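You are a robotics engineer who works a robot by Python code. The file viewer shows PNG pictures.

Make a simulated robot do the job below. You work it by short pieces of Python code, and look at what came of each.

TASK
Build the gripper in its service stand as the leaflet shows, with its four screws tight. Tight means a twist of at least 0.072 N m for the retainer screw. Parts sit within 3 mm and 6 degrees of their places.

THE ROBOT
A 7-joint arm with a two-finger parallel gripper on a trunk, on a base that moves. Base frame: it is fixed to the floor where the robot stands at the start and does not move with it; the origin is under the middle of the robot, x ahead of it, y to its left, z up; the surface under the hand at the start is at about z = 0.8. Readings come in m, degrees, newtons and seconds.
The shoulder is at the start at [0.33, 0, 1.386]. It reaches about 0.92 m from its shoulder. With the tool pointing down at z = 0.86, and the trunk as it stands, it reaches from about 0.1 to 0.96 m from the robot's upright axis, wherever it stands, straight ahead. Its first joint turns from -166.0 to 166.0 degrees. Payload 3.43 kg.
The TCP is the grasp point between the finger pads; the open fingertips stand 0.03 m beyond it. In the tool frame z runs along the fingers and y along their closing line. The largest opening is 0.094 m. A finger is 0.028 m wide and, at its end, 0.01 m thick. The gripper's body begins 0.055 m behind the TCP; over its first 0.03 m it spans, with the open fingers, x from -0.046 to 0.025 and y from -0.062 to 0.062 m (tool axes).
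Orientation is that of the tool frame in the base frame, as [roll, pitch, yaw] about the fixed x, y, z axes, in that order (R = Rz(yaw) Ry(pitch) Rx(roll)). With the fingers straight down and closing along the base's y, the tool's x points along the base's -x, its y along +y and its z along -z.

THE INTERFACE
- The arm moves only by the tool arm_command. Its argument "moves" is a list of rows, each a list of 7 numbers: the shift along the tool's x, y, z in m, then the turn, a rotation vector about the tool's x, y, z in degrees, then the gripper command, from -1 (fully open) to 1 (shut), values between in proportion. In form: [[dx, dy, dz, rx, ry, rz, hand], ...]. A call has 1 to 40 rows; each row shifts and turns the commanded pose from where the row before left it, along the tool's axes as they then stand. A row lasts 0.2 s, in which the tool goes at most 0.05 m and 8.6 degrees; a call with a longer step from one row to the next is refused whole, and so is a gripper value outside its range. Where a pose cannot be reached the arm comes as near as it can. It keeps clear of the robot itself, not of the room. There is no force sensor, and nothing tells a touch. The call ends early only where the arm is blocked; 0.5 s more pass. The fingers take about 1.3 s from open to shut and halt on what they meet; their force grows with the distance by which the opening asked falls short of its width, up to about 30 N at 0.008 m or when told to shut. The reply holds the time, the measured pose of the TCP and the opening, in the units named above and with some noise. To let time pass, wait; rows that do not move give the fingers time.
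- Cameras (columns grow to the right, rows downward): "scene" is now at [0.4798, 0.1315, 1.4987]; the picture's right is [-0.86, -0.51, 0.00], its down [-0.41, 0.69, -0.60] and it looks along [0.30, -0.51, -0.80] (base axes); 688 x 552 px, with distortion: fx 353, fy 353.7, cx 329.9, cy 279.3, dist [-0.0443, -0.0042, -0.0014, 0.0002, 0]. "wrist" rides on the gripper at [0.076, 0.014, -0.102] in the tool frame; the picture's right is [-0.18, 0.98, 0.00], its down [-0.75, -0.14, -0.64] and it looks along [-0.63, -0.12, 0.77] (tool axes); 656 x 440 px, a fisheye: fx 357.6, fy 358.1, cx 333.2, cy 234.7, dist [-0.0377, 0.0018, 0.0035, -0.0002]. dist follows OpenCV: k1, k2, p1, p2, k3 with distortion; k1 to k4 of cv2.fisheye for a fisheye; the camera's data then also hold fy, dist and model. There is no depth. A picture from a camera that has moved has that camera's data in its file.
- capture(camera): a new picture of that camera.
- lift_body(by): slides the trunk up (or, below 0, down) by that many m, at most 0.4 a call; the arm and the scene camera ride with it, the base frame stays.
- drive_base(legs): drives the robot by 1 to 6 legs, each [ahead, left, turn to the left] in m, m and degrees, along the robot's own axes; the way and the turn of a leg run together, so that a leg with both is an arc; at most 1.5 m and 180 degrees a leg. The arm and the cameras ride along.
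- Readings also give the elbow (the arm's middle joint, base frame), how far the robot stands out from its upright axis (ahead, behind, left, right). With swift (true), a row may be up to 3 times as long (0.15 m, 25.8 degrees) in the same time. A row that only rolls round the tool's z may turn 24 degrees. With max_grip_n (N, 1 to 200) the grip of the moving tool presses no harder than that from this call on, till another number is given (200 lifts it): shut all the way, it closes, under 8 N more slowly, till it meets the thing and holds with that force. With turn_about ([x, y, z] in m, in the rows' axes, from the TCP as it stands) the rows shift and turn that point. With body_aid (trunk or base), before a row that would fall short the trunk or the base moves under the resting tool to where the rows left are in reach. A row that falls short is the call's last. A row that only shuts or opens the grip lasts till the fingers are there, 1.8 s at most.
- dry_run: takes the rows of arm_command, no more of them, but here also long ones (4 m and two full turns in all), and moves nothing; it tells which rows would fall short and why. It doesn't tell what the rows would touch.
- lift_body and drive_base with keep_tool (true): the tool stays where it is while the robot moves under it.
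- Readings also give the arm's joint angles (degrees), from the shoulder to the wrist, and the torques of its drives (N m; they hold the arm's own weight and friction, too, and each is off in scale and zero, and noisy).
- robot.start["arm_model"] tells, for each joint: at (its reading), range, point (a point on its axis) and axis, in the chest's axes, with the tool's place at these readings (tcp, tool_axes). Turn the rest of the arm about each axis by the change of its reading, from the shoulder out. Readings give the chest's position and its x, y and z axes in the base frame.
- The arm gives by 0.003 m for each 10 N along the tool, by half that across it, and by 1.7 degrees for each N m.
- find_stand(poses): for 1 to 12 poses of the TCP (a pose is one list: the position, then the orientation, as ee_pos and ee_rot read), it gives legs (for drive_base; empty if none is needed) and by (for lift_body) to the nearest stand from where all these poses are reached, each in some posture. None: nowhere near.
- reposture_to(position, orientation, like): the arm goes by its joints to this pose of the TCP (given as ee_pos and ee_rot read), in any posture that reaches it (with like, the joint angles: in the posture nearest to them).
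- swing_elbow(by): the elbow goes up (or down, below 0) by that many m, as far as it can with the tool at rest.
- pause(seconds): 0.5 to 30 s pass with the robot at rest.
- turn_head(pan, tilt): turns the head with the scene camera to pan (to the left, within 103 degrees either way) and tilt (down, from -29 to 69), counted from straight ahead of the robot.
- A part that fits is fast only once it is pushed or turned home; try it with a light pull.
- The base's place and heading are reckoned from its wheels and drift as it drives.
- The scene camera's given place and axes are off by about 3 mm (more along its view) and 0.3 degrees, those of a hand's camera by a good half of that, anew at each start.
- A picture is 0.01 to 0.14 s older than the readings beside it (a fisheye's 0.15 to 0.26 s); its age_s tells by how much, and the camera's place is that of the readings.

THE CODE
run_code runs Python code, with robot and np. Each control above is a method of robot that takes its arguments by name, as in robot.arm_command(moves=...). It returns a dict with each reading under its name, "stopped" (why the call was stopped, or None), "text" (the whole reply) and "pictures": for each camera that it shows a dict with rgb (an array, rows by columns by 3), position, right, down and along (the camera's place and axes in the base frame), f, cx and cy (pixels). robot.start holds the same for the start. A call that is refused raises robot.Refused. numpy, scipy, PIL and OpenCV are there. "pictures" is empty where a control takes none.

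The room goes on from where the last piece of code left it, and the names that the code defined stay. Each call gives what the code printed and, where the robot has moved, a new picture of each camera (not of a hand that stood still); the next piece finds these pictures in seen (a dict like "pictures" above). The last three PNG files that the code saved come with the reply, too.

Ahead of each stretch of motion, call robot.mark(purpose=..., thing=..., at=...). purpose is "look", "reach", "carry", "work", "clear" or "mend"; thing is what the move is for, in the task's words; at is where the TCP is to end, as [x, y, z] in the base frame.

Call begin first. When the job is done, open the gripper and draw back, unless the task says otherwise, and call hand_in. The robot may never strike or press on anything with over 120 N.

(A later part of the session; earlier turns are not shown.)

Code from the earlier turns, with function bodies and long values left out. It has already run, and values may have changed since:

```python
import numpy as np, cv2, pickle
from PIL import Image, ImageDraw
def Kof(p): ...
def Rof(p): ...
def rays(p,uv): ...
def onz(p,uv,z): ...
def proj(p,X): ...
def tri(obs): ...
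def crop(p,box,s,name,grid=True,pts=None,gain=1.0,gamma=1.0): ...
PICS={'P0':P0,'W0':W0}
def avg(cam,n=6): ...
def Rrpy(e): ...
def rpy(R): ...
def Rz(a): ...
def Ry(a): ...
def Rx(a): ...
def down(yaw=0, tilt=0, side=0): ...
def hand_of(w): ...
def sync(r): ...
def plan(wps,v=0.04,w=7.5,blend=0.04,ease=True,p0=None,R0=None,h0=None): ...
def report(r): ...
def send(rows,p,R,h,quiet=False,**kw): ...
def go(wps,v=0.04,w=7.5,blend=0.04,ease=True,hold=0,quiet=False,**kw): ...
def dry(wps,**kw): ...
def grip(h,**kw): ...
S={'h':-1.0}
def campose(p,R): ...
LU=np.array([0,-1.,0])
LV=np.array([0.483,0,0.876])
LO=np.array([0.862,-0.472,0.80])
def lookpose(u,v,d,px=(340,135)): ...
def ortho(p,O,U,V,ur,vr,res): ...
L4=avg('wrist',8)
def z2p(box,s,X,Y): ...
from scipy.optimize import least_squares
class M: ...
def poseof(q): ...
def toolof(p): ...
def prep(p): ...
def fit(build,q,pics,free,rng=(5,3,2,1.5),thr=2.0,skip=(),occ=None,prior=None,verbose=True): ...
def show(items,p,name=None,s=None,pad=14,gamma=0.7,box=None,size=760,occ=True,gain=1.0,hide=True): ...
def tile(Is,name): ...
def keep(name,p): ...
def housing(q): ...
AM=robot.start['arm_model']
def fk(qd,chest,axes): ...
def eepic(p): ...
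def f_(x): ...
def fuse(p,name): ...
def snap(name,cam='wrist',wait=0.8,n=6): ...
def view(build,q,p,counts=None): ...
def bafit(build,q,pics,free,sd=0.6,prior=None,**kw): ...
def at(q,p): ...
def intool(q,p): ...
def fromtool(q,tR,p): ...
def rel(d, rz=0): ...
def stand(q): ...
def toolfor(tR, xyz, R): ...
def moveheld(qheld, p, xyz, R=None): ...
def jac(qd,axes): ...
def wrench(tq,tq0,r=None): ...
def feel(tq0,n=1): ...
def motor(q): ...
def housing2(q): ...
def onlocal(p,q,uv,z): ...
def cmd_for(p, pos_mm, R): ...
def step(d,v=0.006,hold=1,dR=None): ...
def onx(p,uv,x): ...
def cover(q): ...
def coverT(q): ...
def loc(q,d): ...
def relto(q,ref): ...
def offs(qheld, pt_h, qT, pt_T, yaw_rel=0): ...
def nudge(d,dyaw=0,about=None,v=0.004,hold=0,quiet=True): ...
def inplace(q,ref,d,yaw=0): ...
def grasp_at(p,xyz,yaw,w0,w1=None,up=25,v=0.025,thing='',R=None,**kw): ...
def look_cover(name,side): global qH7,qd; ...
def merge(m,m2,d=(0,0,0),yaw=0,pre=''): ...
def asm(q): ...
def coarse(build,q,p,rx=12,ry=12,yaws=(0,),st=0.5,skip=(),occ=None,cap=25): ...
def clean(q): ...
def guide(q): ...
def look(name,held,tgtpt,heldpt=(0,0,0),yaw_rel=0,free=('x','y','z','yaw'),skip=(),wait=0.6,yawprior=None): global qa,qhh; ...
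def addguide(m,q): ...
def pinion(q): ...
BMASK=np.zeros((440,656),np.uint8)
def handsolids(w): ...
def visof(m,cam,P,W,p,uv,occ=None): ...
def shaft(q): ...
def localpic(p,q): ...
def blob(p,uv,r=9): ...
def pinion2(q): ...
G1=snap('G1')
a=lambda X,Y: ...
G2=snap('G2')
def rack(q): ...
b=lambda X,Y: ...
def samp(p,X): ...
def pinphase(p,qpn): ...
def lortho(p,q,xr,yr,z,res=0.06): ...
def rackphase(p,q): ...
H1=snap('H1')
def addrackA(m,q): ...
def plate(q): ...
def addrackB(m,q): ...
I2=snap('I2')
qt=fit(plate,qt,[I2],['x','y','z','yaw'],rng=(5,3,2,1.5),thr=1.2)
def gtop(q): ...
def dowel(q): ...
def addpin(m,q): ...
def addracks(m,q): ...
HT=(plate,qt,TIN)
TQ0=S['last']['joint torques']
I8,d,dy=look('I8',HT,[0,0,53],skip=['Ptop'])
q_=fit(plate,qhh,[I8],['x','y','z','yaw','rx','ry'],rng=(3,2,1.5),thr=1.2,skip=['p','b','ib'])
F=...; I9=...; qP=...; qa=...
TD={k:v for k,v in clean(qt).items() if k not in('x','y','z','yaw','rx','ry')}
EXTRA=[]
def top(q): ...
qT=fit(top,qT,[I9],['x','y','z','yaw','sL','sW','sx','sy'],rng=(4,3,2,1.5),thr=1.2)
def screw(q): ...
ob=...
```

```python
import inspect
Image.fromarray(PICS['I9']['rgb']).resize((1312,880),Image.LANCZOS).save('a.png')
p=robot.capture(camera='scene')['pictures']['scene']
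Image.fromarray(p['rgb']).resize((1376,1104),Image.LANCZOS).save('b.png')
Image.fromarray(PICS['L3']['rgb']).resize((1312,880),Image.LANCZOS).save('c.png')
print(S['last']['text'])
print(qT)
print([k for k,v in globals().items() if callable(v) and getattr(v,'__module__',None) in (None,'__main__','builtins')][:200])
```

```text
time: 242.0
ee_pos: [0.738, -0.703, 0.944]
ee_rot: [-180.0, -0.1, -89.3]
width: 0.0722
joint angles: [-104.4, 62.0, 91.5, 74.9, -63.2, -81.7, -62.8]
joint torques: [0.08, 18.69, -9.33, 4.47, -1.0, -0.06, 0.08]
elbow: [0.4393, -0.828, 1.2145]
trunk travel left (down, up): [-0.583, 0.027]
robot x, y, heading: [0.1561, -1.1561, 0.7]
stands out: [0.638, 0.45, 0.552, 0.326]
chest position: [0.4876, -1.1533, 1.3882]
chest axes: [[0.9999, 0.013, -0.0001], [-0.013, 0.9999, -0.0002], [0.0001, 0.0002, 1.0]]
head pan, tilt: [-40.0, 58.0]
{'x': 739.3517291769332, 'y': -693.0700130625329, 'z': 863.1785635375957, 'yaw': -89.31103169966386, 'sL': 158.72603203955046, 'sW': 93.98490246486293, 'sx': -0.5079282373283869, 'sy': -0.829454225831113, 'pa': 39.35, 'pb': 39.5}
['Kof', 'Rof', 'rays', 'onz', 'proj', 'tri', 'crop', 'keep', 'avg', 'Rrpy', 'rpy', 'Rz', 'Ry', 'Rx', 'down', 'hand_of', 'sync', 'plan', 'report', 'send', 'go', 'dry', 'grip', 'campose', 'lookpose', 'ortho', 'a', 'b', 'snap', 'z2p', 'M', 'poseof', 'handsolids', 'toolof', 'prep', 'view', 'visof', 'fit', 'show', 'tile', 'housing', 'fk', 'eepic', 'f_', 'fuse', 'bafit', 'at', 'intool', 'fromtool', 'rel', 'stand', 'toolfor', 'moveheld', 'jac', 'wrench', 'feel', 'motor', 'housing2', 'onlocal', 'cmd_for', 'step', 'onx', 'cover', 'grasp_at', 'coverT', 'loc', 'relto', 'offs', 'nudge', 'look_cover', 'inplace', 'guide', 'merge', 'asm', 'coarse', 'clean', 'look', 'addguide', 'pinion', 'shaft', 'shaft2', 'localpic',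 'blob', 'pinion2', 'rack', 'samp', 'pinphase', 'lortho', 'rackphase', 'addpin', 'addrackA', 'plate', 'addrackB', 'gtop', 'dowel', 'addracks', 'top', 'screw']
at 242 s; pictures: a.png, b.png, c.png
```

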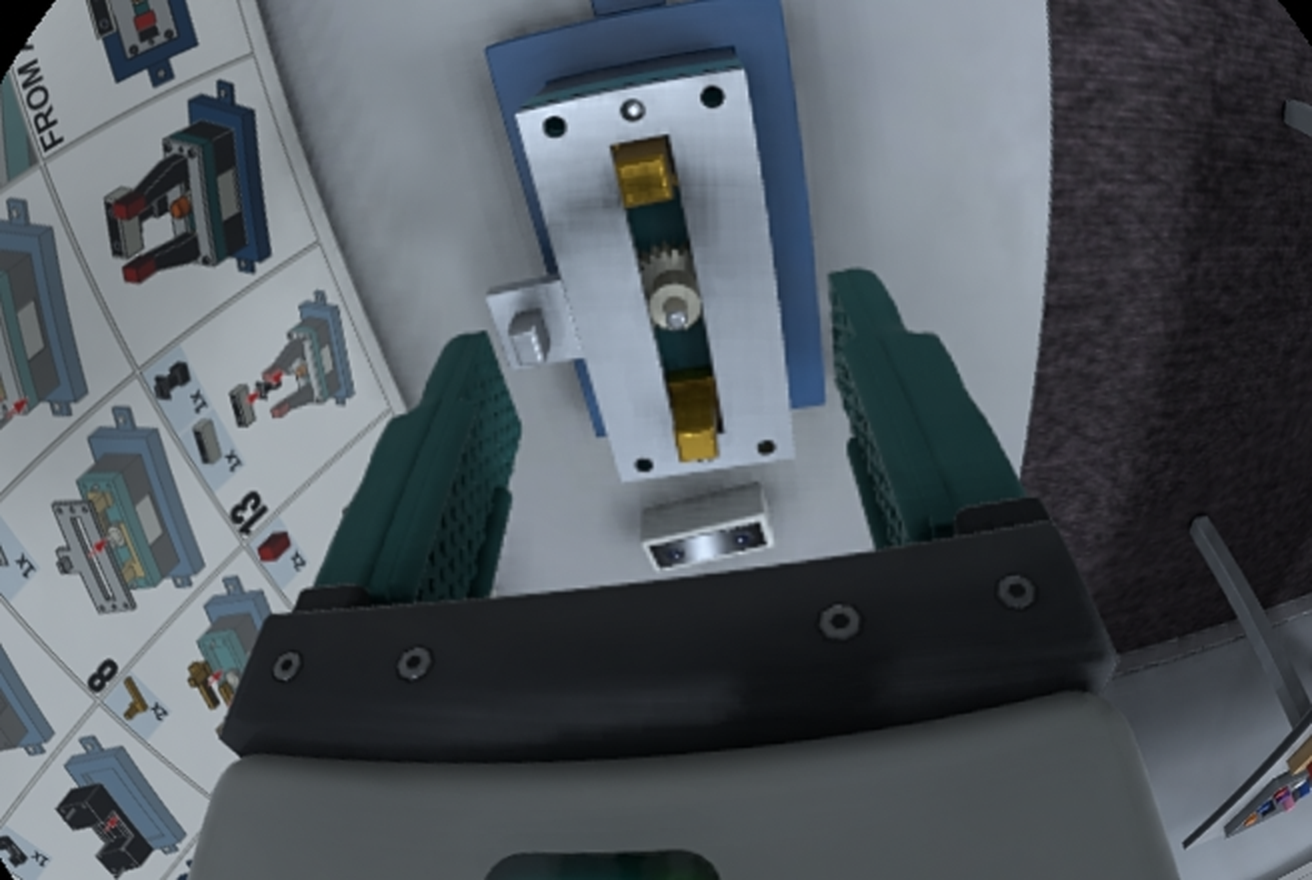

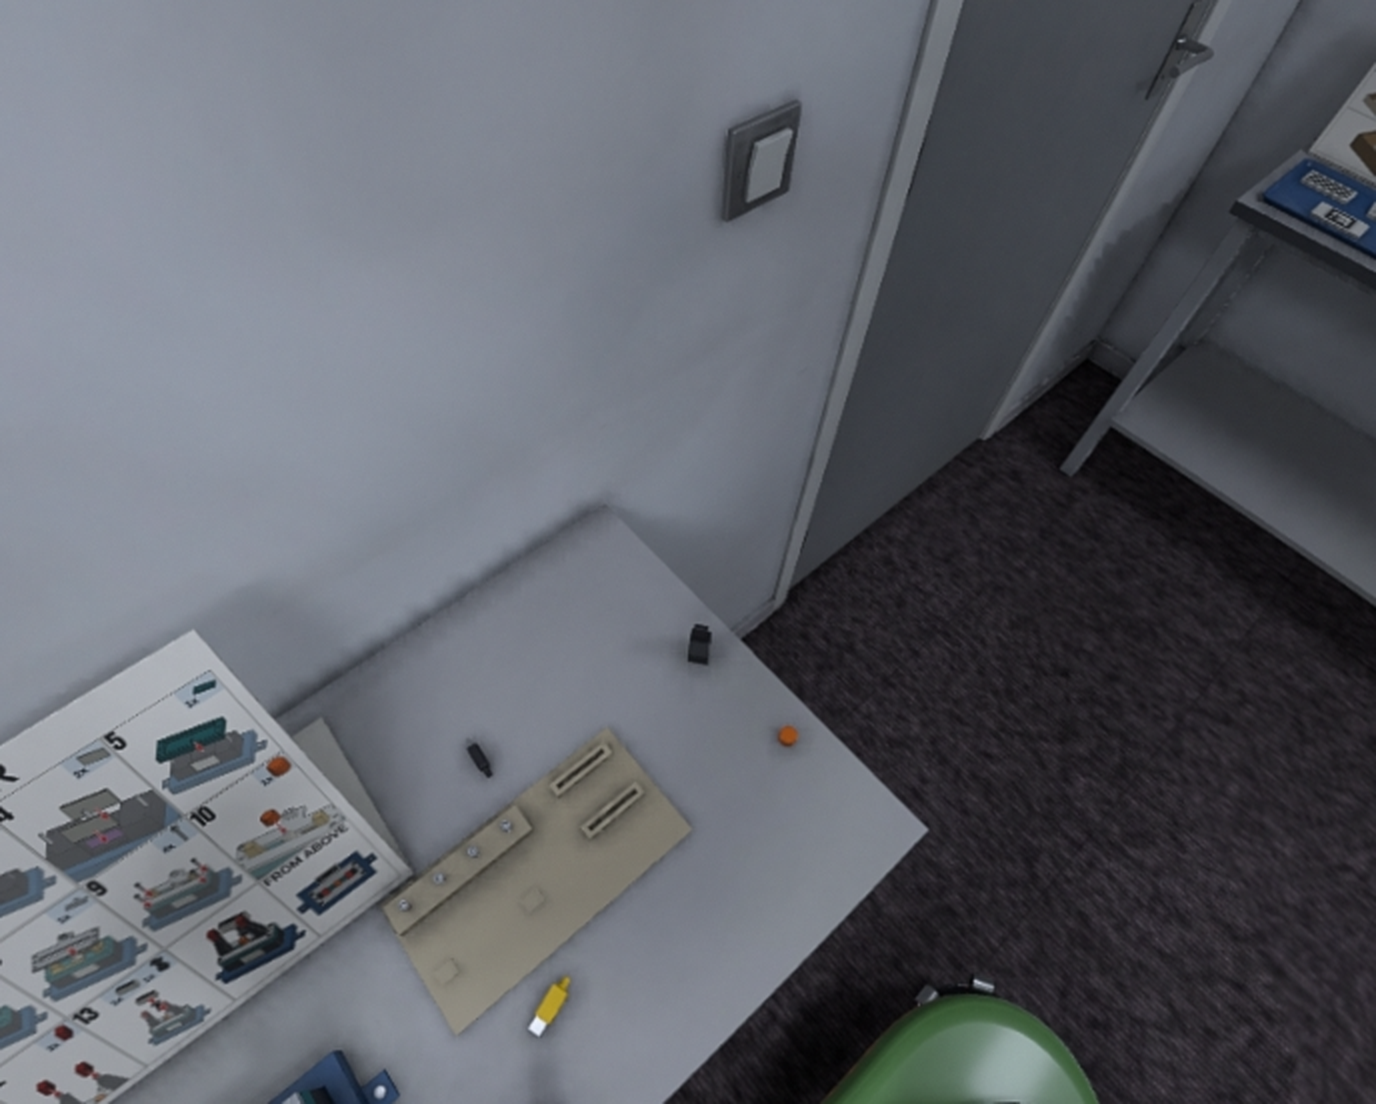

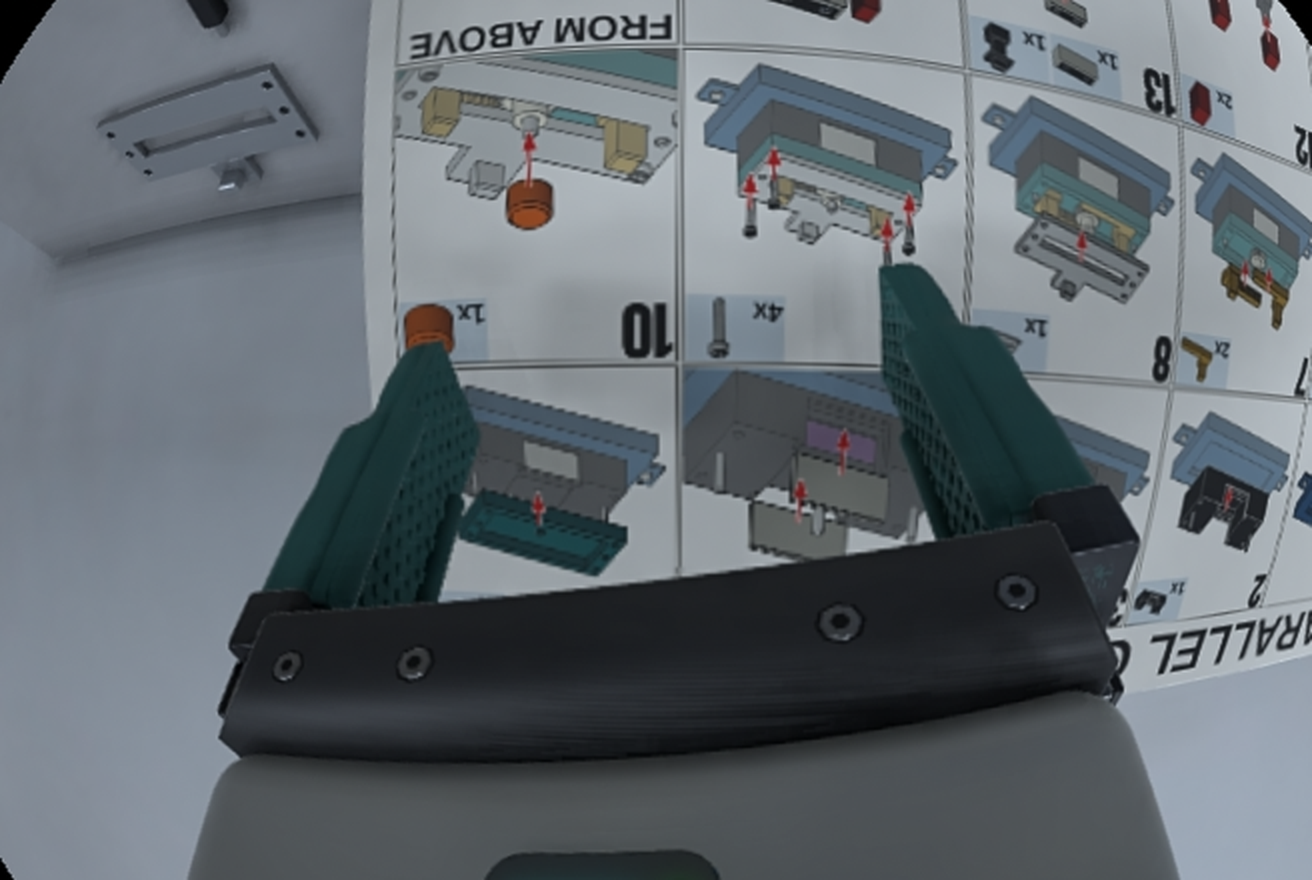

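```python
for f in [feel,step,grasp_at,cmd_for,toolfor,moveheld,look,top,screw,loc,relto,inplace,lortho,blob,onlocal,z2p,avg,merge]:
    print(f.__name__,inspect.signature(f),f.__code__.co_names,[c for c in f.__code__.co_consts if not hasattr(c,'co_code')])
print(LO,LU,LV)
# which pictures see the screws
for k,p in PICS.items():
    try:
        uv=proj(p,np.array([[0.8406,y,0.835] for y in(-.8735,-.908,-.941,-.975)]))
        d=np.linalg.norm(np.array(p['position'])-[0.84,-.92,.835])
        H,W=p['rgb'].shape[:2]
        ins=((uv[:,0]>0)&(uv[:,0]<W)&(uv[:,1]>0)&(uv[:,1]<H))
        if p['model']=='fisheye': ins&=BMASK[np.clip(uv[:,1].astype(int),0,439),np.clip(uv[:,0].astype(int),0,655)]==0
        if ins.any() and d<0.3: print(k,round(d,3),ins.astype(int),uv.round(0).tolist(),p.get('base'))
    except Exception as e: print(k,e)
```

```text
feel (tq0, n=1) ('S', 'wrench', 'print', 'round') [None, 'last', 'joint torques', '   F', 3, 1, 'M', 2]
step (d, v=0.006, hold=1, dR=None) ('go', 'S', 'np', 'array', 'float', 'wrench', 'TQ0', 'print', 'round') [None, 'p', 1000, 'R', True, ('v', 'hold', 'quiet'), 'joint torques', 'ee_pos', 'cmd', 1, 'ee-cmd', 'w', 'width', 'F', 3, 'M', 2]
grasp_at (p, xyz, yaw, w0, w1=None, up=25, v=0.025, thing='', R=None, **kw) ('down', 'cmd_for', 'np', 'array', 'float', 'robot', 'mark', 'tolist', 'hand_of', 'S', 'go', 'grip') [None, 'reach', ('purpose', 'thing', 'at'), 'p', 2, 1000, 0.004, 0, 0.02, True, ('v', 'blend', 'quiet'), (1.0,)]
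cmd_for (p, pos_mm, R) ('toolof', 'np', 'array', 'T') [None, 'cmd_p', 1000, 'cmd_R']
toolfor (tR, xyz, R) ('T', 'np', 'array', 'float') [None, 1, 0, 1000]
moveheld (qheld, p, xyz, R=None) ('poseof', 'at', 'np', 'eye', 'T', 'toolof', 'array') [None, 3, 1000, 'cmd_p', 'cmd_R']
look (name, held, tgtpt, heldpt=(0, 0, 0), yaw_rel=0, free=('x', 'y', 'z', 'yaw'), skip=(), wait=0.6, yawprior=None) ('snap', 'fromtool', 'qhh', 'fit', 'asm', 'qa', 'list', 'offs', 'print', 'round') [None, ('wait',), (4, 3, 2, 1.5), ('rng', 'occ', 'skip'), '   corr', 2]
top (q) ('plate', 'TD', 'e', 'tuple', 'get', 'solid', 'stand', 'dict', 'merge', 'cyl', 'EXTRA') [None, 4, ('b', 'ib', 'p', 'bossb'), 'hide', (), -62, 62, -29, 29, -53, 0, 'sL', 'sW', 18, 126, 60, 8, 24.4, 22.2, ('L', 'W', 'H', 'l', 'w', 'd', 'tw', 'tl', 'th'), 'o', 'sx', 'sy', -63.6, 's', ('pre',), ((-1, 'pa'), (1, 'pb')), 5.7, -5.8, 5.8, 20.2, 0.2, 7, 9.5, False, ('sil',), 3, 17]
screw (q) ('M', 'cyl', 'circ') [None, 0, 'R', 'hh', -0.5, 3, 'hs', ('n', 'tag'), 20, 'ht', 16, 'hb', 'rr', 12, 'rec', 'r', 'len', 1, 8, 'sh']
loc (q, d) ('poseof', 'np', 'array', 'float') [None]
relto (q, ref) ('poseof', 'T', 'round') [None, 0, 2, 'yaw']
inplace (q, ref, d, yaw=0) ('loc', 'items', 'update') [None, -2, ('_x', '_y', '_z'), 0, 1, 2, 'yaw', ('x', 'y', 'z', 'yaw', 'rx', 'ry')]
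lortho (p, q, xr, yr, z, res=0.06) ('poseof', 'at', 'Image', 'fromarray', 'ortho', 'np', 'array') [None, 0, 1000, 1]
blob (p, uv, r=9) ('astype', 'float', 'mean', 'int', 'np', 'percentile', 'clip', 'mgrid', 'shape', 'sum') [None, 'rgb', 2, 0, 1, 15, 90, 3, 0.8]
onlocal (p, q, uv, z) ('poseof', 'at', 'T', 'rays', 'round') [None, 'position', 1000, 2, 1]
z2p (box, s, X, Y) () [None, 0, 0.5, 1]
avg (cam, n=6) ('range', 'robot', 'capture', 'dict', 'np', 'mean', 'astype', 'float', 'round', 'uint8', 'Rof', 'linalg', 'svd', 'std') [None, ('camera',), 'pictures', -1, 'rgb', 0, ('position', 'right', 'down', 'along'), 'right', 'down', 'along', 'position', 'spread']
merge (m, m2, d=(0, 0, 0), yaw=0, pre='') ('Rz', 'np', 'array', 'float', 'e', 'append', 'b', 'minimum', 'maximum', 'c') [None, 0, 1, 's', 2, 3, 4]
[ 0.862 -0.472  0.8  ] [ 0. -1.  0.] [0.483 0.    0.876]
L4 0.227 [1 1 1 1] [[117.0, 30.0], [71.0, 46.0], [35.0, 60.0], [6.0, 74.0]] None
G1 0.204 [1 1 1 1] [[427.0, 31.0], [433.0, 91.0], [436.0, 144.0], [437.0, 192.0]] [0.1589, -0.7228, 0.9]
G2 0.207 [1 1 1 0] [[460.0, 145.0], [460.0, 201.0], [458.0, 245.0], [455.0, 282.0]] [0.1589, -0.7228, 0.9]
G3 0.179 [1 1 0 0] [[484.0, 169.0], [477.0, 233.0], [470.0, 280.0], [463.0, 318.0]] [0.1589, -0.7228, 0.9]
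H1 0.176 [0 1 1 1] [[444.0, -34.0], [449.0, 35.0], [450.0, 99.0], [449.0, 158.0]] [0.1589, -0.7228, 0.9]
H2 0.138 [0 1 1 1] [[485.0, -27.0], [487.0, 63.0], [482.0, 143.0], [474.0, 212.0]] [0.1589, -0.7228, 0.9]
at 242 s; pictures: none, as the robot has not moved
```

```python
Is=[]
for k,y in [('H2',-.908),('H2',-.941),('G3',-.8735),('H1',-.908)]:
    p=PICS[k];uv=proj(p,[0.8406,y,0.83])
    Is.append(crop(p,(uv[0]-30,uv[1]-30,uv[0]+30,uv[1]+30),7,None,gamma=0.8))
tile(Is,'a.png')
Image.fromarray(ortho(PICS['L3'],LO,LU,LV,(0.24,0.42),(0.07,0.2),0.00013)).save('b.png') if isinstance(ortho(PICS['L3'],LO,LU,LV,(0.24,0.42),(0.07,0.2),0.001),np.ndarray) else None
Image.fromarray(PICS['H2']['rgb']).resize((1312,880),Image.LANCZOS).save('c.png')
```

```text
at 242 s; pictures: a.png, b.png, c.png
```

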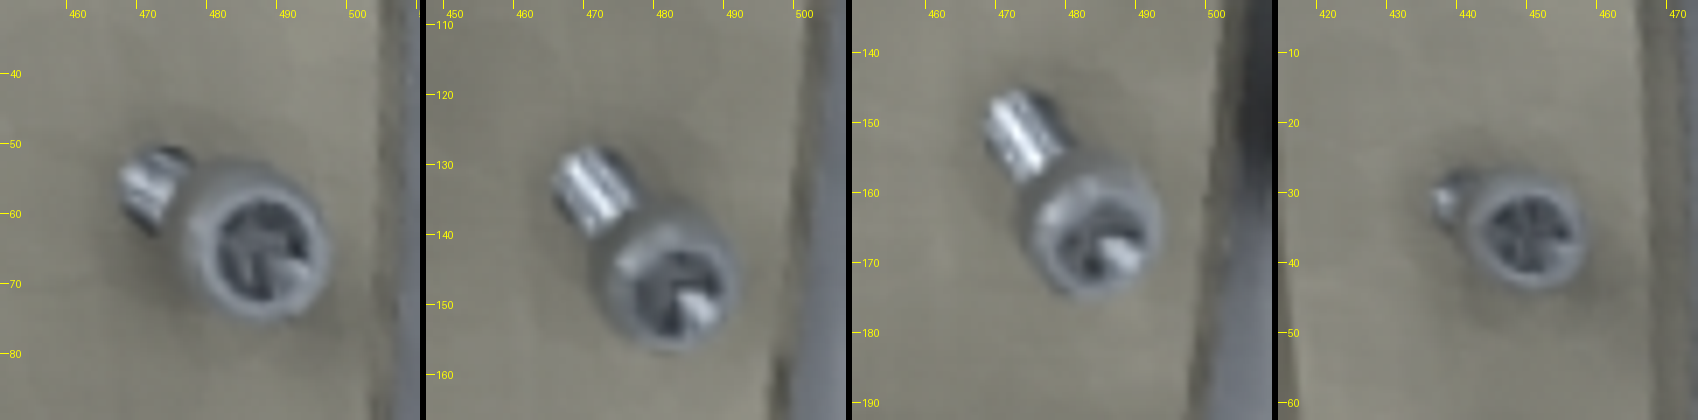

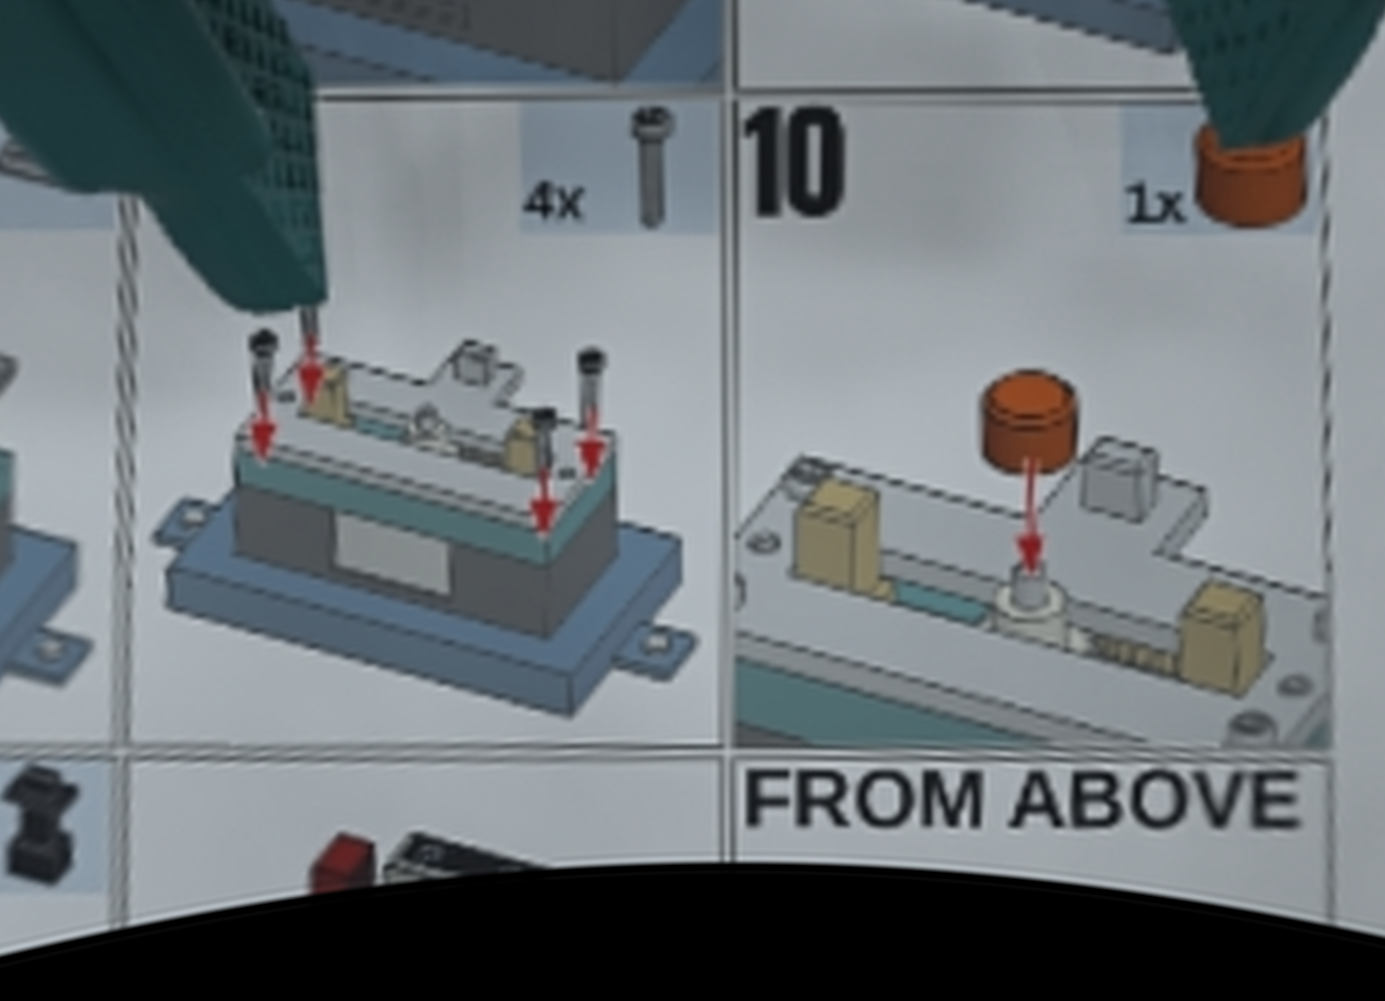

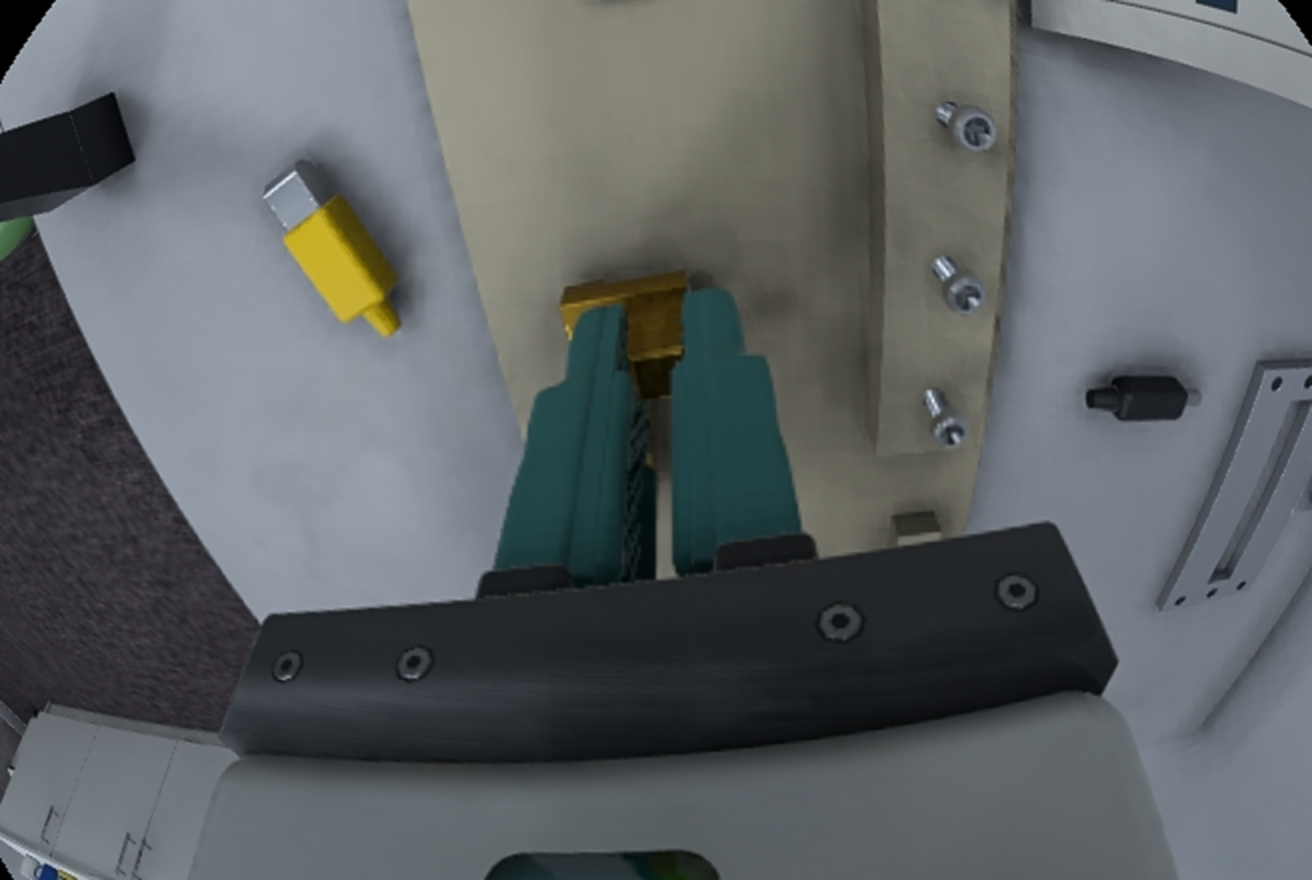

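```python
import time;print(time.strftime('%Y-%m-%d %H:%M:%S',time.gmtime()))
for k in PICS:
    p=PICS[k]
    if 'q' in p and p['model']=='fisheye' and k[0] in 'FGHI':
        t,R=toolof(p);print(k,(t*1000).round(0),round((rpy(R)[2]+360)%360-180,1),p['q'],p['base'])
print(AM['range'])
SC=[]
for y,ks in [(-873.5,['G1','G2','G3']),(-908,['G1','G2','G3','H1','H2']),(-941,['G1','G2','H1','H2']),(-975,['G1','H1','H2'])]:
    q=dict(x=840.6,y=y,z=835,yaw=0,R=4.3,hh=4.2,rr=3,r=2.5,len=12)
    q=bafit(screw,q,[PICS[k] for k in ks],['x','y','z','R','rr','r'],rng=(4,3,2,1.5),verbose=False,sd=0.4)
    print({k:round(v,2) for k,v in clean(q).items()});SC.append(q)
tile([show((screw,SC[1]),PICS[k],size=400) for k in ['G2','G3','H1','H2']],'a.png')
```

```text
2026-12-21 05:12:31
F1 [  667. -1222.   901.] -90.1 [32.6, 47.4, 69.3, 65.9, -43.3, -87.8, -0.2] [0.1589, -0.7228, 0.9]
F2 [  667. -1201.   841.] -89.6 [30.6, 43.0, 72.2, 61.8, -41.3, -80.5, 1.8] [0.1589, -0.7228, 0.9]
F3 [ 736. -696.  933.] -89.7 [-73.6, 67.4, 122.5, 123.6, -52.5, -78.4, 30.0] [0.1589, -0.7228, 0.9]
F4 [ 739. -699.  923.] -89.7 [-72.8, 66.3, 122.9, 122.2, -51.7, -77.9, 30.0] [0.1589, -0.7228, 0.9]
F5 [ 740. -699.  920.] -89.6 [-72.5, 66.0, 123.0, 121.6, -51.5, -77.8, 30.0] [0.1589, -0.7228, 0.9]
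F6 [ 739. -699.  920.] -89.6 [-72.9, 66.2, 123.3, 121.9, -51.3, -77.5, 30.1] [0.1589, -0.7228, 0.9]
F7 [ 737. -699.  920.] -89.7 [-73.0, 66.2, 123.4, 122.1, -51.3, -77.5, 30.0] [0.1589, -0.7228, 0.9]
F8 [ 737. -699.  919.] -89.7 [-72.9, 66.0, 123.6, 121.8, -51.0, -77.5, 29.9] [0.1589, -0.7228, 0.9]
F9 [ 738. -700.  895.] -89.6 [-72.8, 64.4, 125.7, 118.6, -49.0, -75.1, 30.8] [0.1589, -0.7228, 0.9]
F10 [ 736. -721.  925.] -89.7 [-70.2, 64.5, 122.3, 123.0, -50.6, -80.2, 26.8] [0.1589, -0.7228, 0.9]
G1 [ 782. -924.  916.] -89.7 [-33.1, 48.3, 101.3, 105.3, -47.0, -91.9, 14.8] [0.1589, -0.7228, 0.9]
G2 [ 776. -870.  885.] -90.1 [-44.2, 49.6, 110.1, 107.1, -45.6, -86.4, 19.3] [0.1589, -0.7228, 0.9]
G3 [ 777. -877.  852.] -88.3 [-43.0, 46.7, 111.1, 101.6, -43.2, -83.3, 19.3] [0.1589, -0.7228, 0.9]
G4 [ 736. -657.  927.] -89.4 [-79.5, 69.3, 123.6, 121.7, -53.6, -75.1, 37.0] [0.1589, -0.7228, 0.9]
G5 [ 737. -658.  916.] -89.4 [-79.2, 68.3, 124.4, 120.3, -52.6, -74.3, 37.2] [0.1589, -0.7228, 0.9]
G6 [ 737. -659.  910.] -89.4 [-79.1, 67.9, 124.9, 119.7, -52.1, -73.9, 37.2] [0.1589, -0.7228, 0.9]
G7 [ 738. -658.  900.] -89.4 [-78.9, 67.1, 125.7, 118.2, -51.4, -73.1, 37.7] [0.1589, -0.7228, 0.9]
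G8 [ 738. -693.  934.] -89.3 [-75.0, 66.6, 121.7, 123.8, -52.4, -79.5, 31.3] [0.1589, -0.7228, 0.9]
H1 [ 779. -962.  895.] -87.2 [-27.1, 43.2, 97.0, 99.9, -42.8, -92.2, 13.4] [0.1589, -0.7228, 0.9]
H2 [ 779. -959.  852.] -86.3 [-27.6, 40.6, 99.3, 94.2, -40.0, -87.3, 15.1] [0.1589, -0.7228, 0.9]
H3 [ 739. -726.  927.] 90.4 [-89.9, 42.4, 116.2, 125.0, -38.1, -100.5, -131.2] [0.1589, -0.7228, 0.9]
H4 [ 740. -731.  917.] 91.0 [-90.0, 41.6, 117.4, 123.6, -36.8, -98.9, -131.5] [0.1589, -0.7228, 0.9]
H5 [ 740. -731.  911.] 91.0 [-90.4, 41.7, 118.3, 123.0, -36.4, -97.9, -131.4] [0.1589, -0.7228, 0.9]
H6 [ 740. -730.  910.] 90.5 [-90.3, 41.8, 118.3, 123.0, -36.4, -97.7, -131.0] [0.1589, -0.7228, 0.9]
H7 [ 740. -730.  911.] 90.4 [-90.0, 41.7, 118.0, 122.6, -36.6, -98.0, -130.8] [0.1589, -0.7228, 0.9]
H8 [ 739. -731.  908.] 90.5 [-90.0, 41.6, 118.3, 122.3, -36.3, -97.7, -130.8] [0.1589, -0.7228, 0.9]
H9 [ 740. -731.  900.] 90.5 [-90.3, 41.5, 119.2, 121.3, -35.7, -96.4, -130.6] [0.1589, -0.7228, 0.9]
H10 [ 740. -697.  940.] 90.6 [-92.6, 45.3, 114.6, 126.1, -40.9, -100.0, -128.5] [0.1589, -0.7228, 0.9]
I1 [  942. -1059.   931.] 90.1 [-64.0, 48.0, 83.6, 87.7, -47.8, -93.2, -109.3] [0.1561, -1.1561, 0.7]
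I2 [ 1005. -1079.   861.] 91.2 [-47.5, 47.5, 77.0, 63.4, -46.5, -81.4, -104.8] [0.1561, -1.1561, 0.7]
I3 [ 1001. -1080.   860.] 90.7 [-48.4, 47.0, 77.3, 64.2, -46.4, -81.2, -104.2] [0.1561, -1.1561, 0.7]
I4 [ 742. -727.  931.] 90.6 [-105.6, 60.8, 93.9, 78.5, -61.6, -80.9, -66.1] [0.1561, -1.1561, 0.7]
I5 [ 740. -726.  907.] 90.6 [-105.2, 58.8, 94.4, 75.6, -60.1, -78.7, -64.5] [0.1561, -1.1561, 0.7]
I6 [ 740. -727.  902.] 90.7 [-105.1, 58.3, 94.5, 75.2, -59.8, -78.4, -64.4] [0.1561, -1.1561, 0.7]
I7 [ 740. -726.  898.] 90.7 [-104.9, 58.0, 94.5, 74.6, -59.6, -78.0, -64.2] [0.1561, -1.1561, 0.7]
I8 [ 741. -726.  893.] 90.8 [-104.5, 57.6, 94.3, 73.5, -59.6, -77.8, -63.5] [0.1561, -1.1561, 0.7]
I9 [ 740. -703.  944.] 90.6 [-104.4, 62.0, 91.5, 74.9, -63.2, -81.7, -62.8] [0.1561, -1.1561, 0.7]
[[-164.0, 164.0], [-66.0, 124.0], [-147.0, 147.0], [2.0, 147.0], [-164.0, 164.0], [-115.0, 115.0], [-172.0, 172.0]]
{'x': 841.21, 'y': -874.02, 'z': 832.64, 'yaw': 0, 'R': 2.8, 'hh': 4.2, 'rr': 2.78, 'r': 2.18, 'len': 12}
{'x': 840.82, 'y': -908.49, 'z': 833.56, 'yaw': 0, 'R': 3.42, 'hh': 4.2, 'rr': 2.07, 'r': 2.5, 'len': 12}
{'x': 840.57, 'y': -942.08, 'z': 834.36, 'yaw': 0, 'R': 4.46, 'hh': 4.2, 'rr': 2.98, 'r': 1.38, 'len': 12}
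{'x': 840.59, 'y': -976.65, 'z': 833.77, 'yaw': 0, 'R': 4.27, 'hh': 4.2, 'rr': 2.66, 'r': 0.73, 'len': 12}
Traceback (most recent call last):
  File "code103", line 12, in <module>
    tile([show((screw,SC[1]),PICS[k],size=400) for k in ['G2','G3','H1','H2']],'a.png')
          ~~~~^^^^^^^^^^^^^^^^^^^^^^^^^^^^^^^^
ValueError: zero-size array to reduction operation minimum which has no identity
at 242 s; pictures: none, as the robot has not moved
```

```python
robot.mark(purpose='reach',thing='first retainer screw',at=[0.841,-0.8645,0.860])
go([((0.80,-0.80,0.94),down(90),hand_of(0.035)),((0.841,-0.8645,0.90),down(90),hand_of(0.022)),((0.841,-0.8645,0.878),None,None)],v=0.035)
p=snap('J1')
uv=proj(p,[0.841,-0.874,0.834]);print(uv)
crop(p,(uv[0]-70,uv[1]-110,uv[0]+70,uv[1]+50),6,'a.png',gamma=0.8,pts=[uv])
```

```text
t 244.0 pos [0.8397, -0.8652, 0.8766] rot [179.9, 0.2, -90.1] w 0.0219 err mm [-1.3 -0.7 -1.4] deg [ 0.2  0.1 -0.1] stop None
   q [-90.6, 52.4, 95.4, 81.0, -53.0, -80.4, -84.7] tq [-0.4, 15.58, -8.66, 6.09, -0.92, -0.04, 0.08]
J1 tool [ 841.3 -864.7  877. ] [-1.800e+02  9.000e-02 -9.008e+01] w 0.0219 | -cmd [ 0.3 -0.2 -1. ] [ 0.09 -0.   -0.08] cam-ee [ 3.4  1.  -0.2] fk-tool [-1.2 -1.7 -0.9]
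[328.88215985 145.1364626 ]
at 245 s; pictures: scene, wrist, a.png
```

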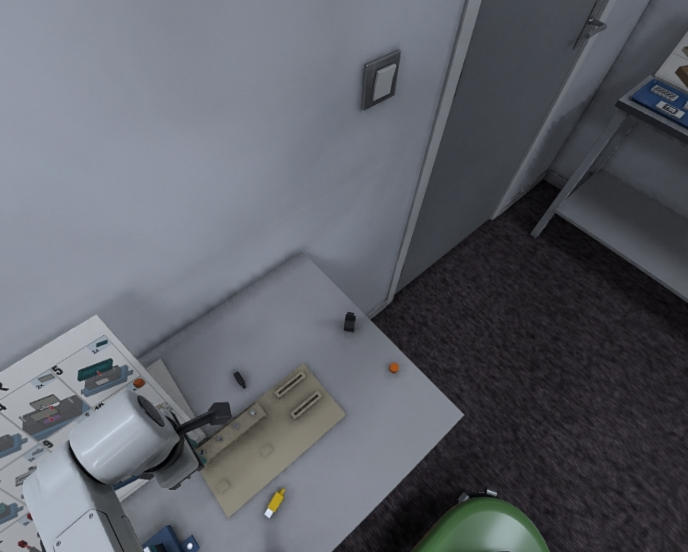

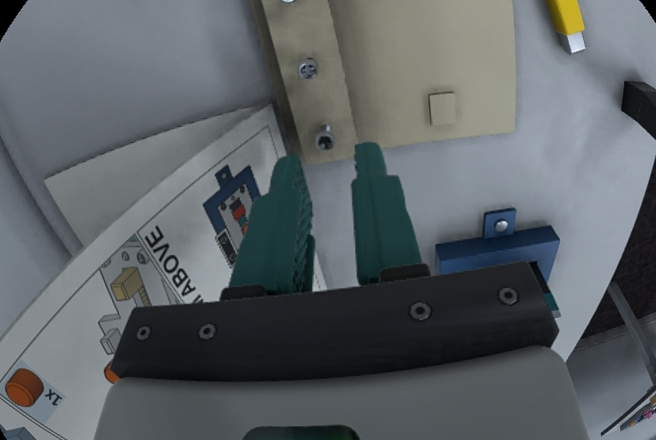

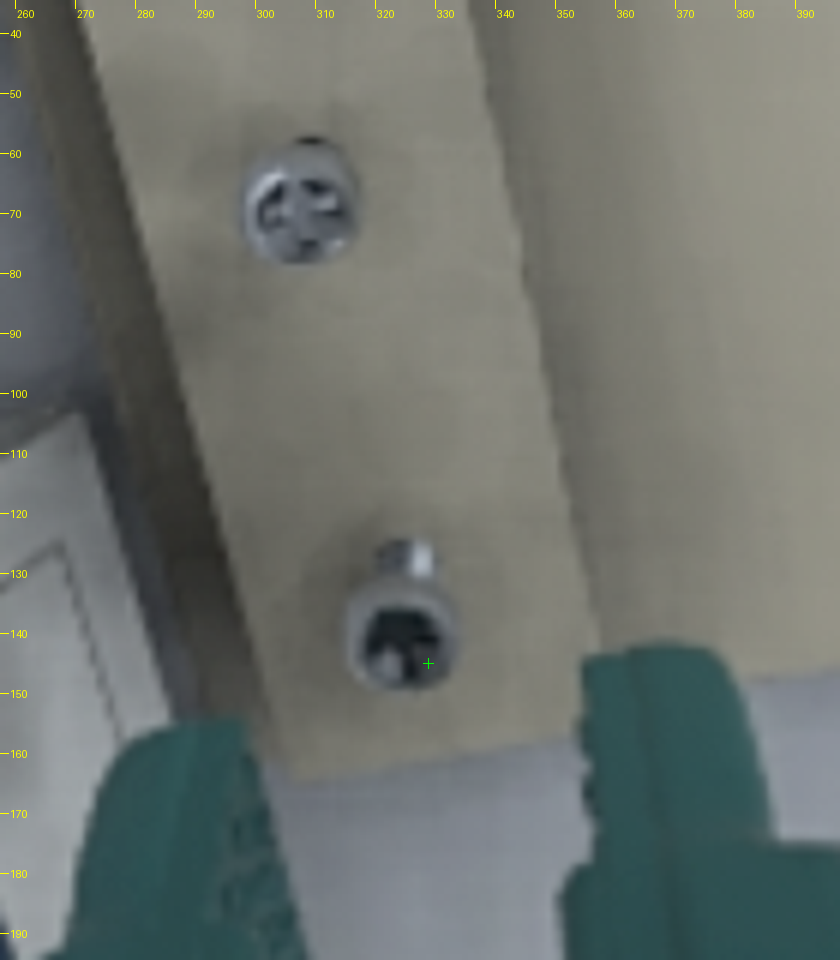

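```python
def screwH(q):
    m=M();m.circ(0,0,0,q['rr'],16,'rec');m.circ(0,0,-0.4,q['R'],20,'ht');m.cyl(0,0,q['R'],-q['hh'],-0.5,n=3,tag='hs');m.circ(0,0,-q['hh'],q['R'],16,'hb')
    m.cyl(0,0,q['r'],-q['hh']-q['len'],-q['hh']-1,n=8,tag='sh');return m
def row(q):
    m=M()
    for i in range(4): merge(m,screwH(q),(q.get('dx%d'%i,0),-i*q['sp']+q.get('dy%d'%i,0),0))
    return m
q=dict(x=840.8,y=-874,z=834,yaw=0,R=4.25,hh=4.2,rr=3,r=2.5,len=8,sp=34)
ps=[PICS[k] for k in['G1','G2','G3','H1','H2','L4']]
qr=bafit(row,q,ps[:5],['x','y','z','yaw','sp'],rng=(3,2,1.5),skip=('sh','hb'),sd=0.6)
qr=bafit(row,qr,ps[:5],['x','y','z','yaw','sp','R','rr','hh','r'],rng=(2,1.5,1.2),sd=0.6)
print(onz(PICS['J1'],[(324.5,141.6),(307.3,70.2)],qr['z']/1000))
a=onz(PICS['J1'],(324.5,141.6),qr['z']/1000)*1000
qj=fit(row,dict(clean(qr),x=a[0],y=a[1]),[PICS['J1']],['x','y','z','yaw'],rng=(2,1.5,1.2))
tile([show((row,qr),PICS['H2'],size=800),show((row,qr),PICS['G3'],size=800),show((row,qj),PICS['J1'],size=900)],'a.png')
```

```text
x=840.76(0.39) y=-873.45(0.34) z=833.78(0.84) yaw=0.33(0.10) sp=34.64(0.19) G1_x=0.13(0.30) G1_y=-0.55(0.33) G1_z=0.20(0.47) G2_x=0.04(0.34) G2_y=-0.02(0.42) G2_z=0.01(0.54) G3_x=0.57(0.33) G3_y=0.12(0.44) G3_z=0.13(0.47) H1_x=-0.22(0.31) H1_y=0.43(0.38) H1_z=-0.07(0.46) H2_x=-0.52(0.31) H2_y=0.02(0.36) H2_z=-0.28(0.43) | n,mad [(142, 0.36), (38, 0.28), (79, 0.38), (117, 0.33), (107, 0.49)]
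x=840.80(0.43) y=-873.54(0.36) z=833.43(1.00) yaw=0.47(0.09) sp=34.68(0.23) R=4.42(0.05) rr=2.80(0.05) hh=3.69(0.19) r=1.73(0.10) G1_x=0.05(0.30) G1_y=-0.54(0.32) G1_z=0.29(0.47) G2_x=0.09(0.33) G2_y=-0.15(0.44) G2_z=0.05(0.54) G3_x=0.71(0.32) G3_y=0.31(0.44) G3_z=0.40(0.46) H1_x=-0.29(0.30) H1_y=0.48(0.41) H1_z=-0.26(0.45) H2_x=-0.54(0.31) H2_y=-0.10(0.38) H2_z=-0.48(0.42) | n,mad [(167, 0.28), (46, 0.2), (104, 0.24), (129, 0.31), (121, 0.32)]
[[ 0.84266368 -0.87587763  0.83342804]
 [ 0.84305173 -0.91046918  0.83342804]]
x=842.72(0.13) y=-875.59(0.26) z=832.65(0.75) yaw=-0.35(0.25) | n,mad [(82, 0.32)]
at 245 s; pictures: a.png
```

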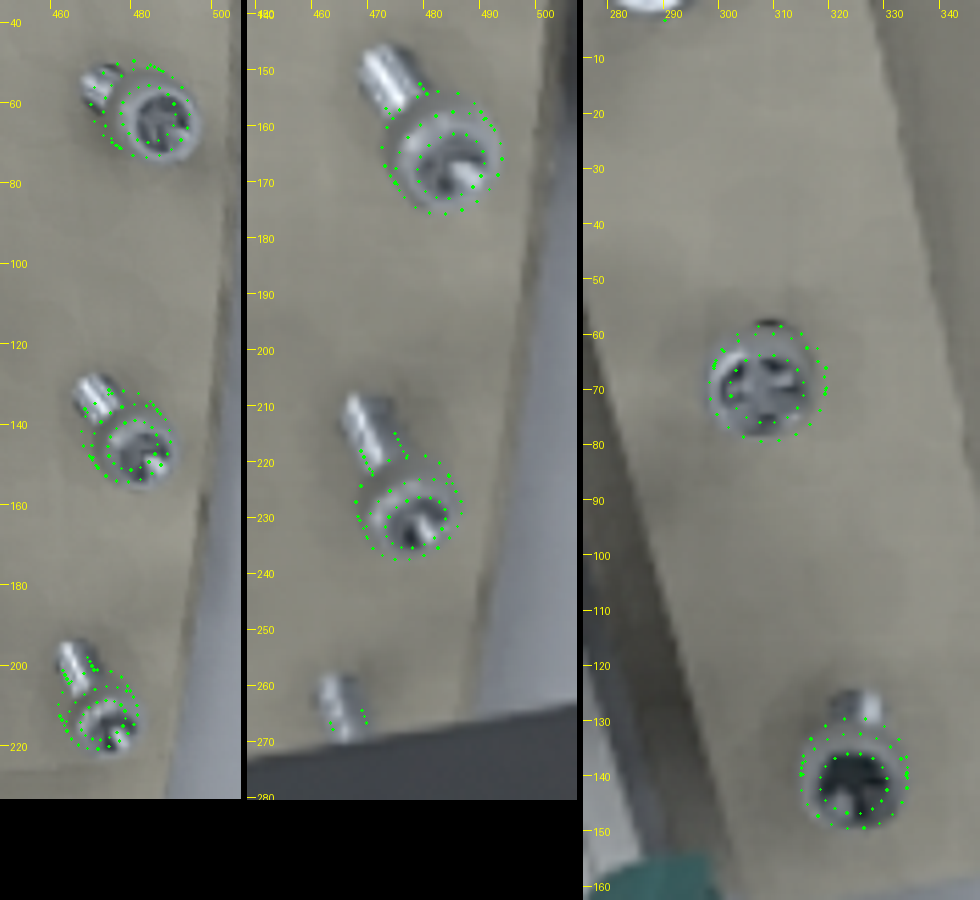

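```python
def sheet(items,name,r=14,s=10,cols=6,gamma=0.8):
    Is=[];B=[]
    for k,X in items:
        p=PICS[k];uv=proj(p,np.array(X)/1000).round().astype(int);box=(uv[0]-r,uv[1]-r,uv[0]+r,uv[1]+r);B.append(box)
        I=crop(p,box,s,None,gamma=gamma);ImageDraw.Draw(I).text((120,2*r*s-14),k+str(box[:2]),fill=(255,255,255));Is.append(I)
    rows=(len(Is)+cols-1)//cols;o=Image.new('RGB',(cols*2*r*s,rows*2*r*s))
    for i,I in enumerate(Is): o.paste(I,((i%cols)*2*r*s,(i//cols)*2*r*s))
    o.save(name);return B
ys=[-873.5,-907.5,-941.5,-975.5]
items=[('H2',1),('H2',2),('H2',3),('H1',1),('H1',2),('H1',3),('G1',0),('G1',1),('G1',2),('G1',3),('G2',0),('G2',1),('G2',2),('G3',0),('G3',1)]
BX=sheet([(k,(840.6,ys[i],836)) for k,i in items],'a.png',cols=5)
print([[int(v) for v in b[:2]] for b in BX])
```

```text
[[474, 49], [469, 131], [461, 200], [436, 20], [437, 87], [436, 146], [414, 17], [419, 77], [422, 131], [423, 179], [447, 132], [446, 187], [444, 232], [471, 157], [464, 220]]
at 245 s; pictures: a.png
```

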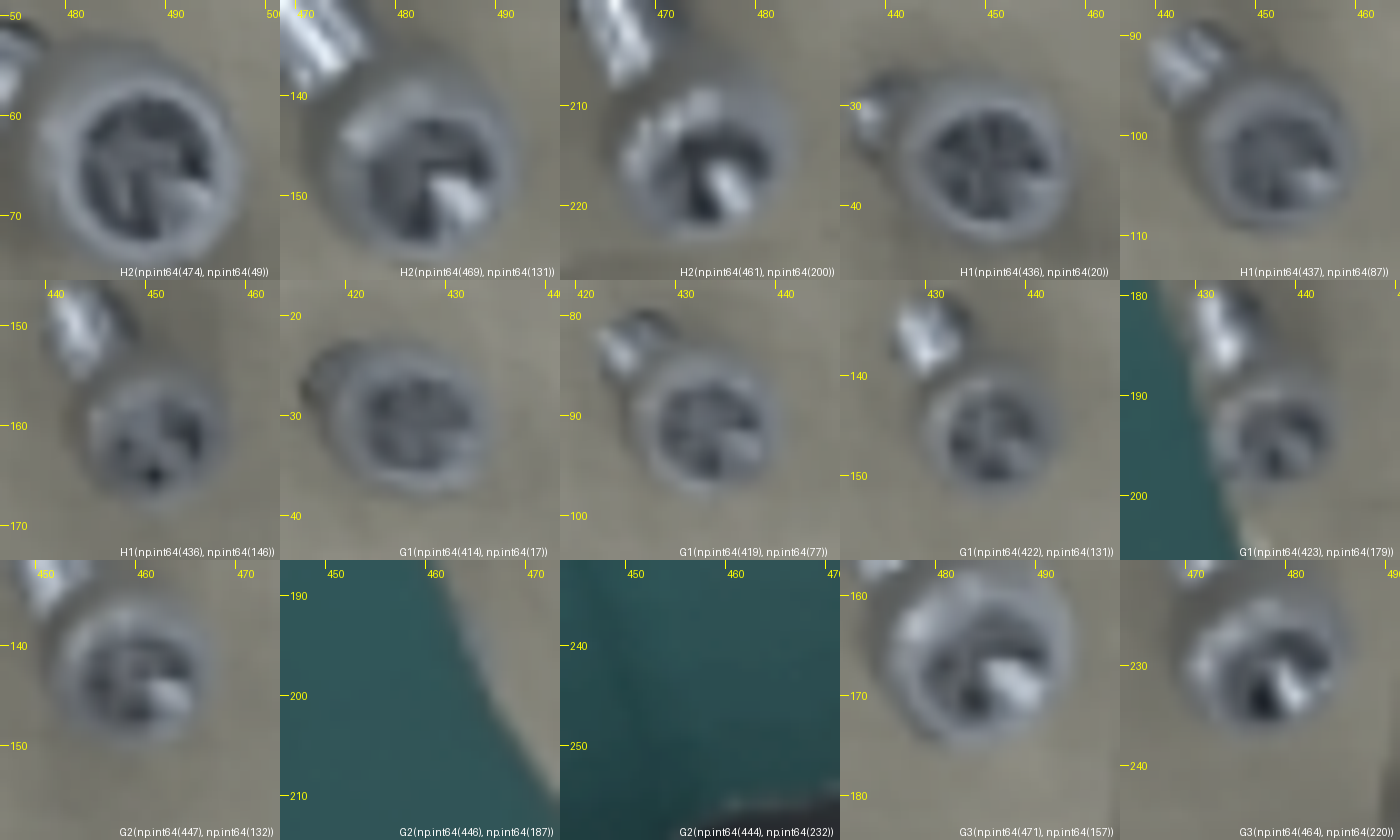

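```python
cen=[(147,168),(430,180),(710,174),(989,165),(1279,162),(153,440),(418,424),(710,431),(994,436),(1283,441),(137,681),None,None,(987,667),(1274,674)]
OB=[]
for i,((k,j),c) in enumerate(zip(items,cen)):
    if c is None: continue
    uv=(BX[i][0]+(c[0]-(i%5)*280)/10-.5,BX[i][1]+(c[1]-(i//5)*280)/10-.5);OB.append((k,j,uv))
OB+=[('J1',0,(324.5,141.4)),('J1',1,(307.3,70.3))]
names=['G1','G2','G3','H1','H2','J1']
def res(x):
    x0,y0,z,sp,yw=x[:5];o=x[5:].reshape(-1,3);r=[]
    for k,j,uv in OB:
        X=np.array([x0,y0,z])+Rz(yw)@[0,-j*sp,0]+o[names.index(k)]
        r+=list((proj(PICS[k],X/1000)-uv)/0.3)
    return np.r_[r,(o[:5]/0.6).ravel(),o[5]/[4,4,0.6]]
s=least_squares(res,np.r_[840,-874,835,34,0,np.zeros(18)]);print(s.x.round(2),s.cost,np.sqrt(np.diag(np.linalg.inv(s.jac.T@s.jac)))[:5].round(2))
for z in(833,835,837): print(z,(onz(PICS['J1'],[(324.5,141.4),(307.3,70.3)],z/1000)*1000).round(1).tolist())
# block top / shank base
print(onz(PICS['J1'],(325,126.5),0.820)*1000,onz(PICS['J1'],(325,126.5),0.816)*1000)
```

```text
[ 8.4149e+02 -8.7397e+02  8.3303e+02  3.4890e+01  4.3000e-01 -2.7000e-01
  6.0000e-02  1.4000e-01 -3.4000e-01 -1.0000e-02 -1.0000e-01  4.6000e-01
  2.6000e-01 -2.0000e-02  2.1000e-01 -5.0000e-02 -3.8000e-01 -9.0000e-02
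 -2.3000e-01  8.3000e-01  1.3400e+00 -1.4700e+00 -4.7000e-01] 8.336725502866177 [0.42 0.35 0.98 0.22 0.08]
833 [[842.7, -875.8, 833.0], [843.1, -910.3, 833.0]]
835 [[842.5, -876.7, 835.0], [842.9, -910.8, 835.0]]
837 [[842.2, -877.6, 837.0], [842.6, -911.2, 837.0]]
[ 842.33172336 -877.76583513  820.        ] [ 842.73880395 -876.13961105  816.        ]
at 245 s; pictures: none, as the robot has not moved
```

```python
OFF=9.5
p=PICS['J1']
pc,Rc=cmd_for(p,(842.75,-875.7+OFF,859.0),down(90));print(pc,rpy(Rc))
robot.mark(purpose='reach',thing='first retainer screw',at=pc.tolist())
go([(pc,down(90),hand_of(0.018))],v=0.008,quiet=True)
r=grip(1.0)
p=snap('J2',wait=0.5)
uv=proj(p,[0.84275,-0.8757,0.8327]);print(uv)
crop(p,(uv[0]-50,uv[1]-60,uv[0]+50,uv[1]+40),9,'a.png',gamma=0.7,pts=[uv])
```

```text
[ 0.84245496 -0.8659785   0.86000892] [ 1.79998135e+02 -9.29110708e-02 -8.99183300e+01]
t 247.0 pos [0.8423, -0.8666, 0.8599] rot [180.0, 0.1, -90.1] w 0.0076 err mm [-0.2 -0.6 -0.1] deg [ 0.1 -0.  -0.1] stop None
   q [-89.7, 51.7, 96.2, 78.4, -52.9, -78.1, -84.1] tq [-0.1, 15.7, -7.91, 5.23, -0.86, -0.09, 0.1]
J2 tool [ 843.2 -865.7  860.3] [ 1.7999e+02  1.0000e-02 -9.0040e+01] w 0.0075 | -cmd [0.8 0.3 0.2] [ 0.01  0.01 -0.04] cam-ee [2.  1.9 0.7] fk-tool [-2.2 -1.1 -0.4]
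[328.56253106 159.48645103]
at 248 s; pictures: scene, wrist, a.png
```

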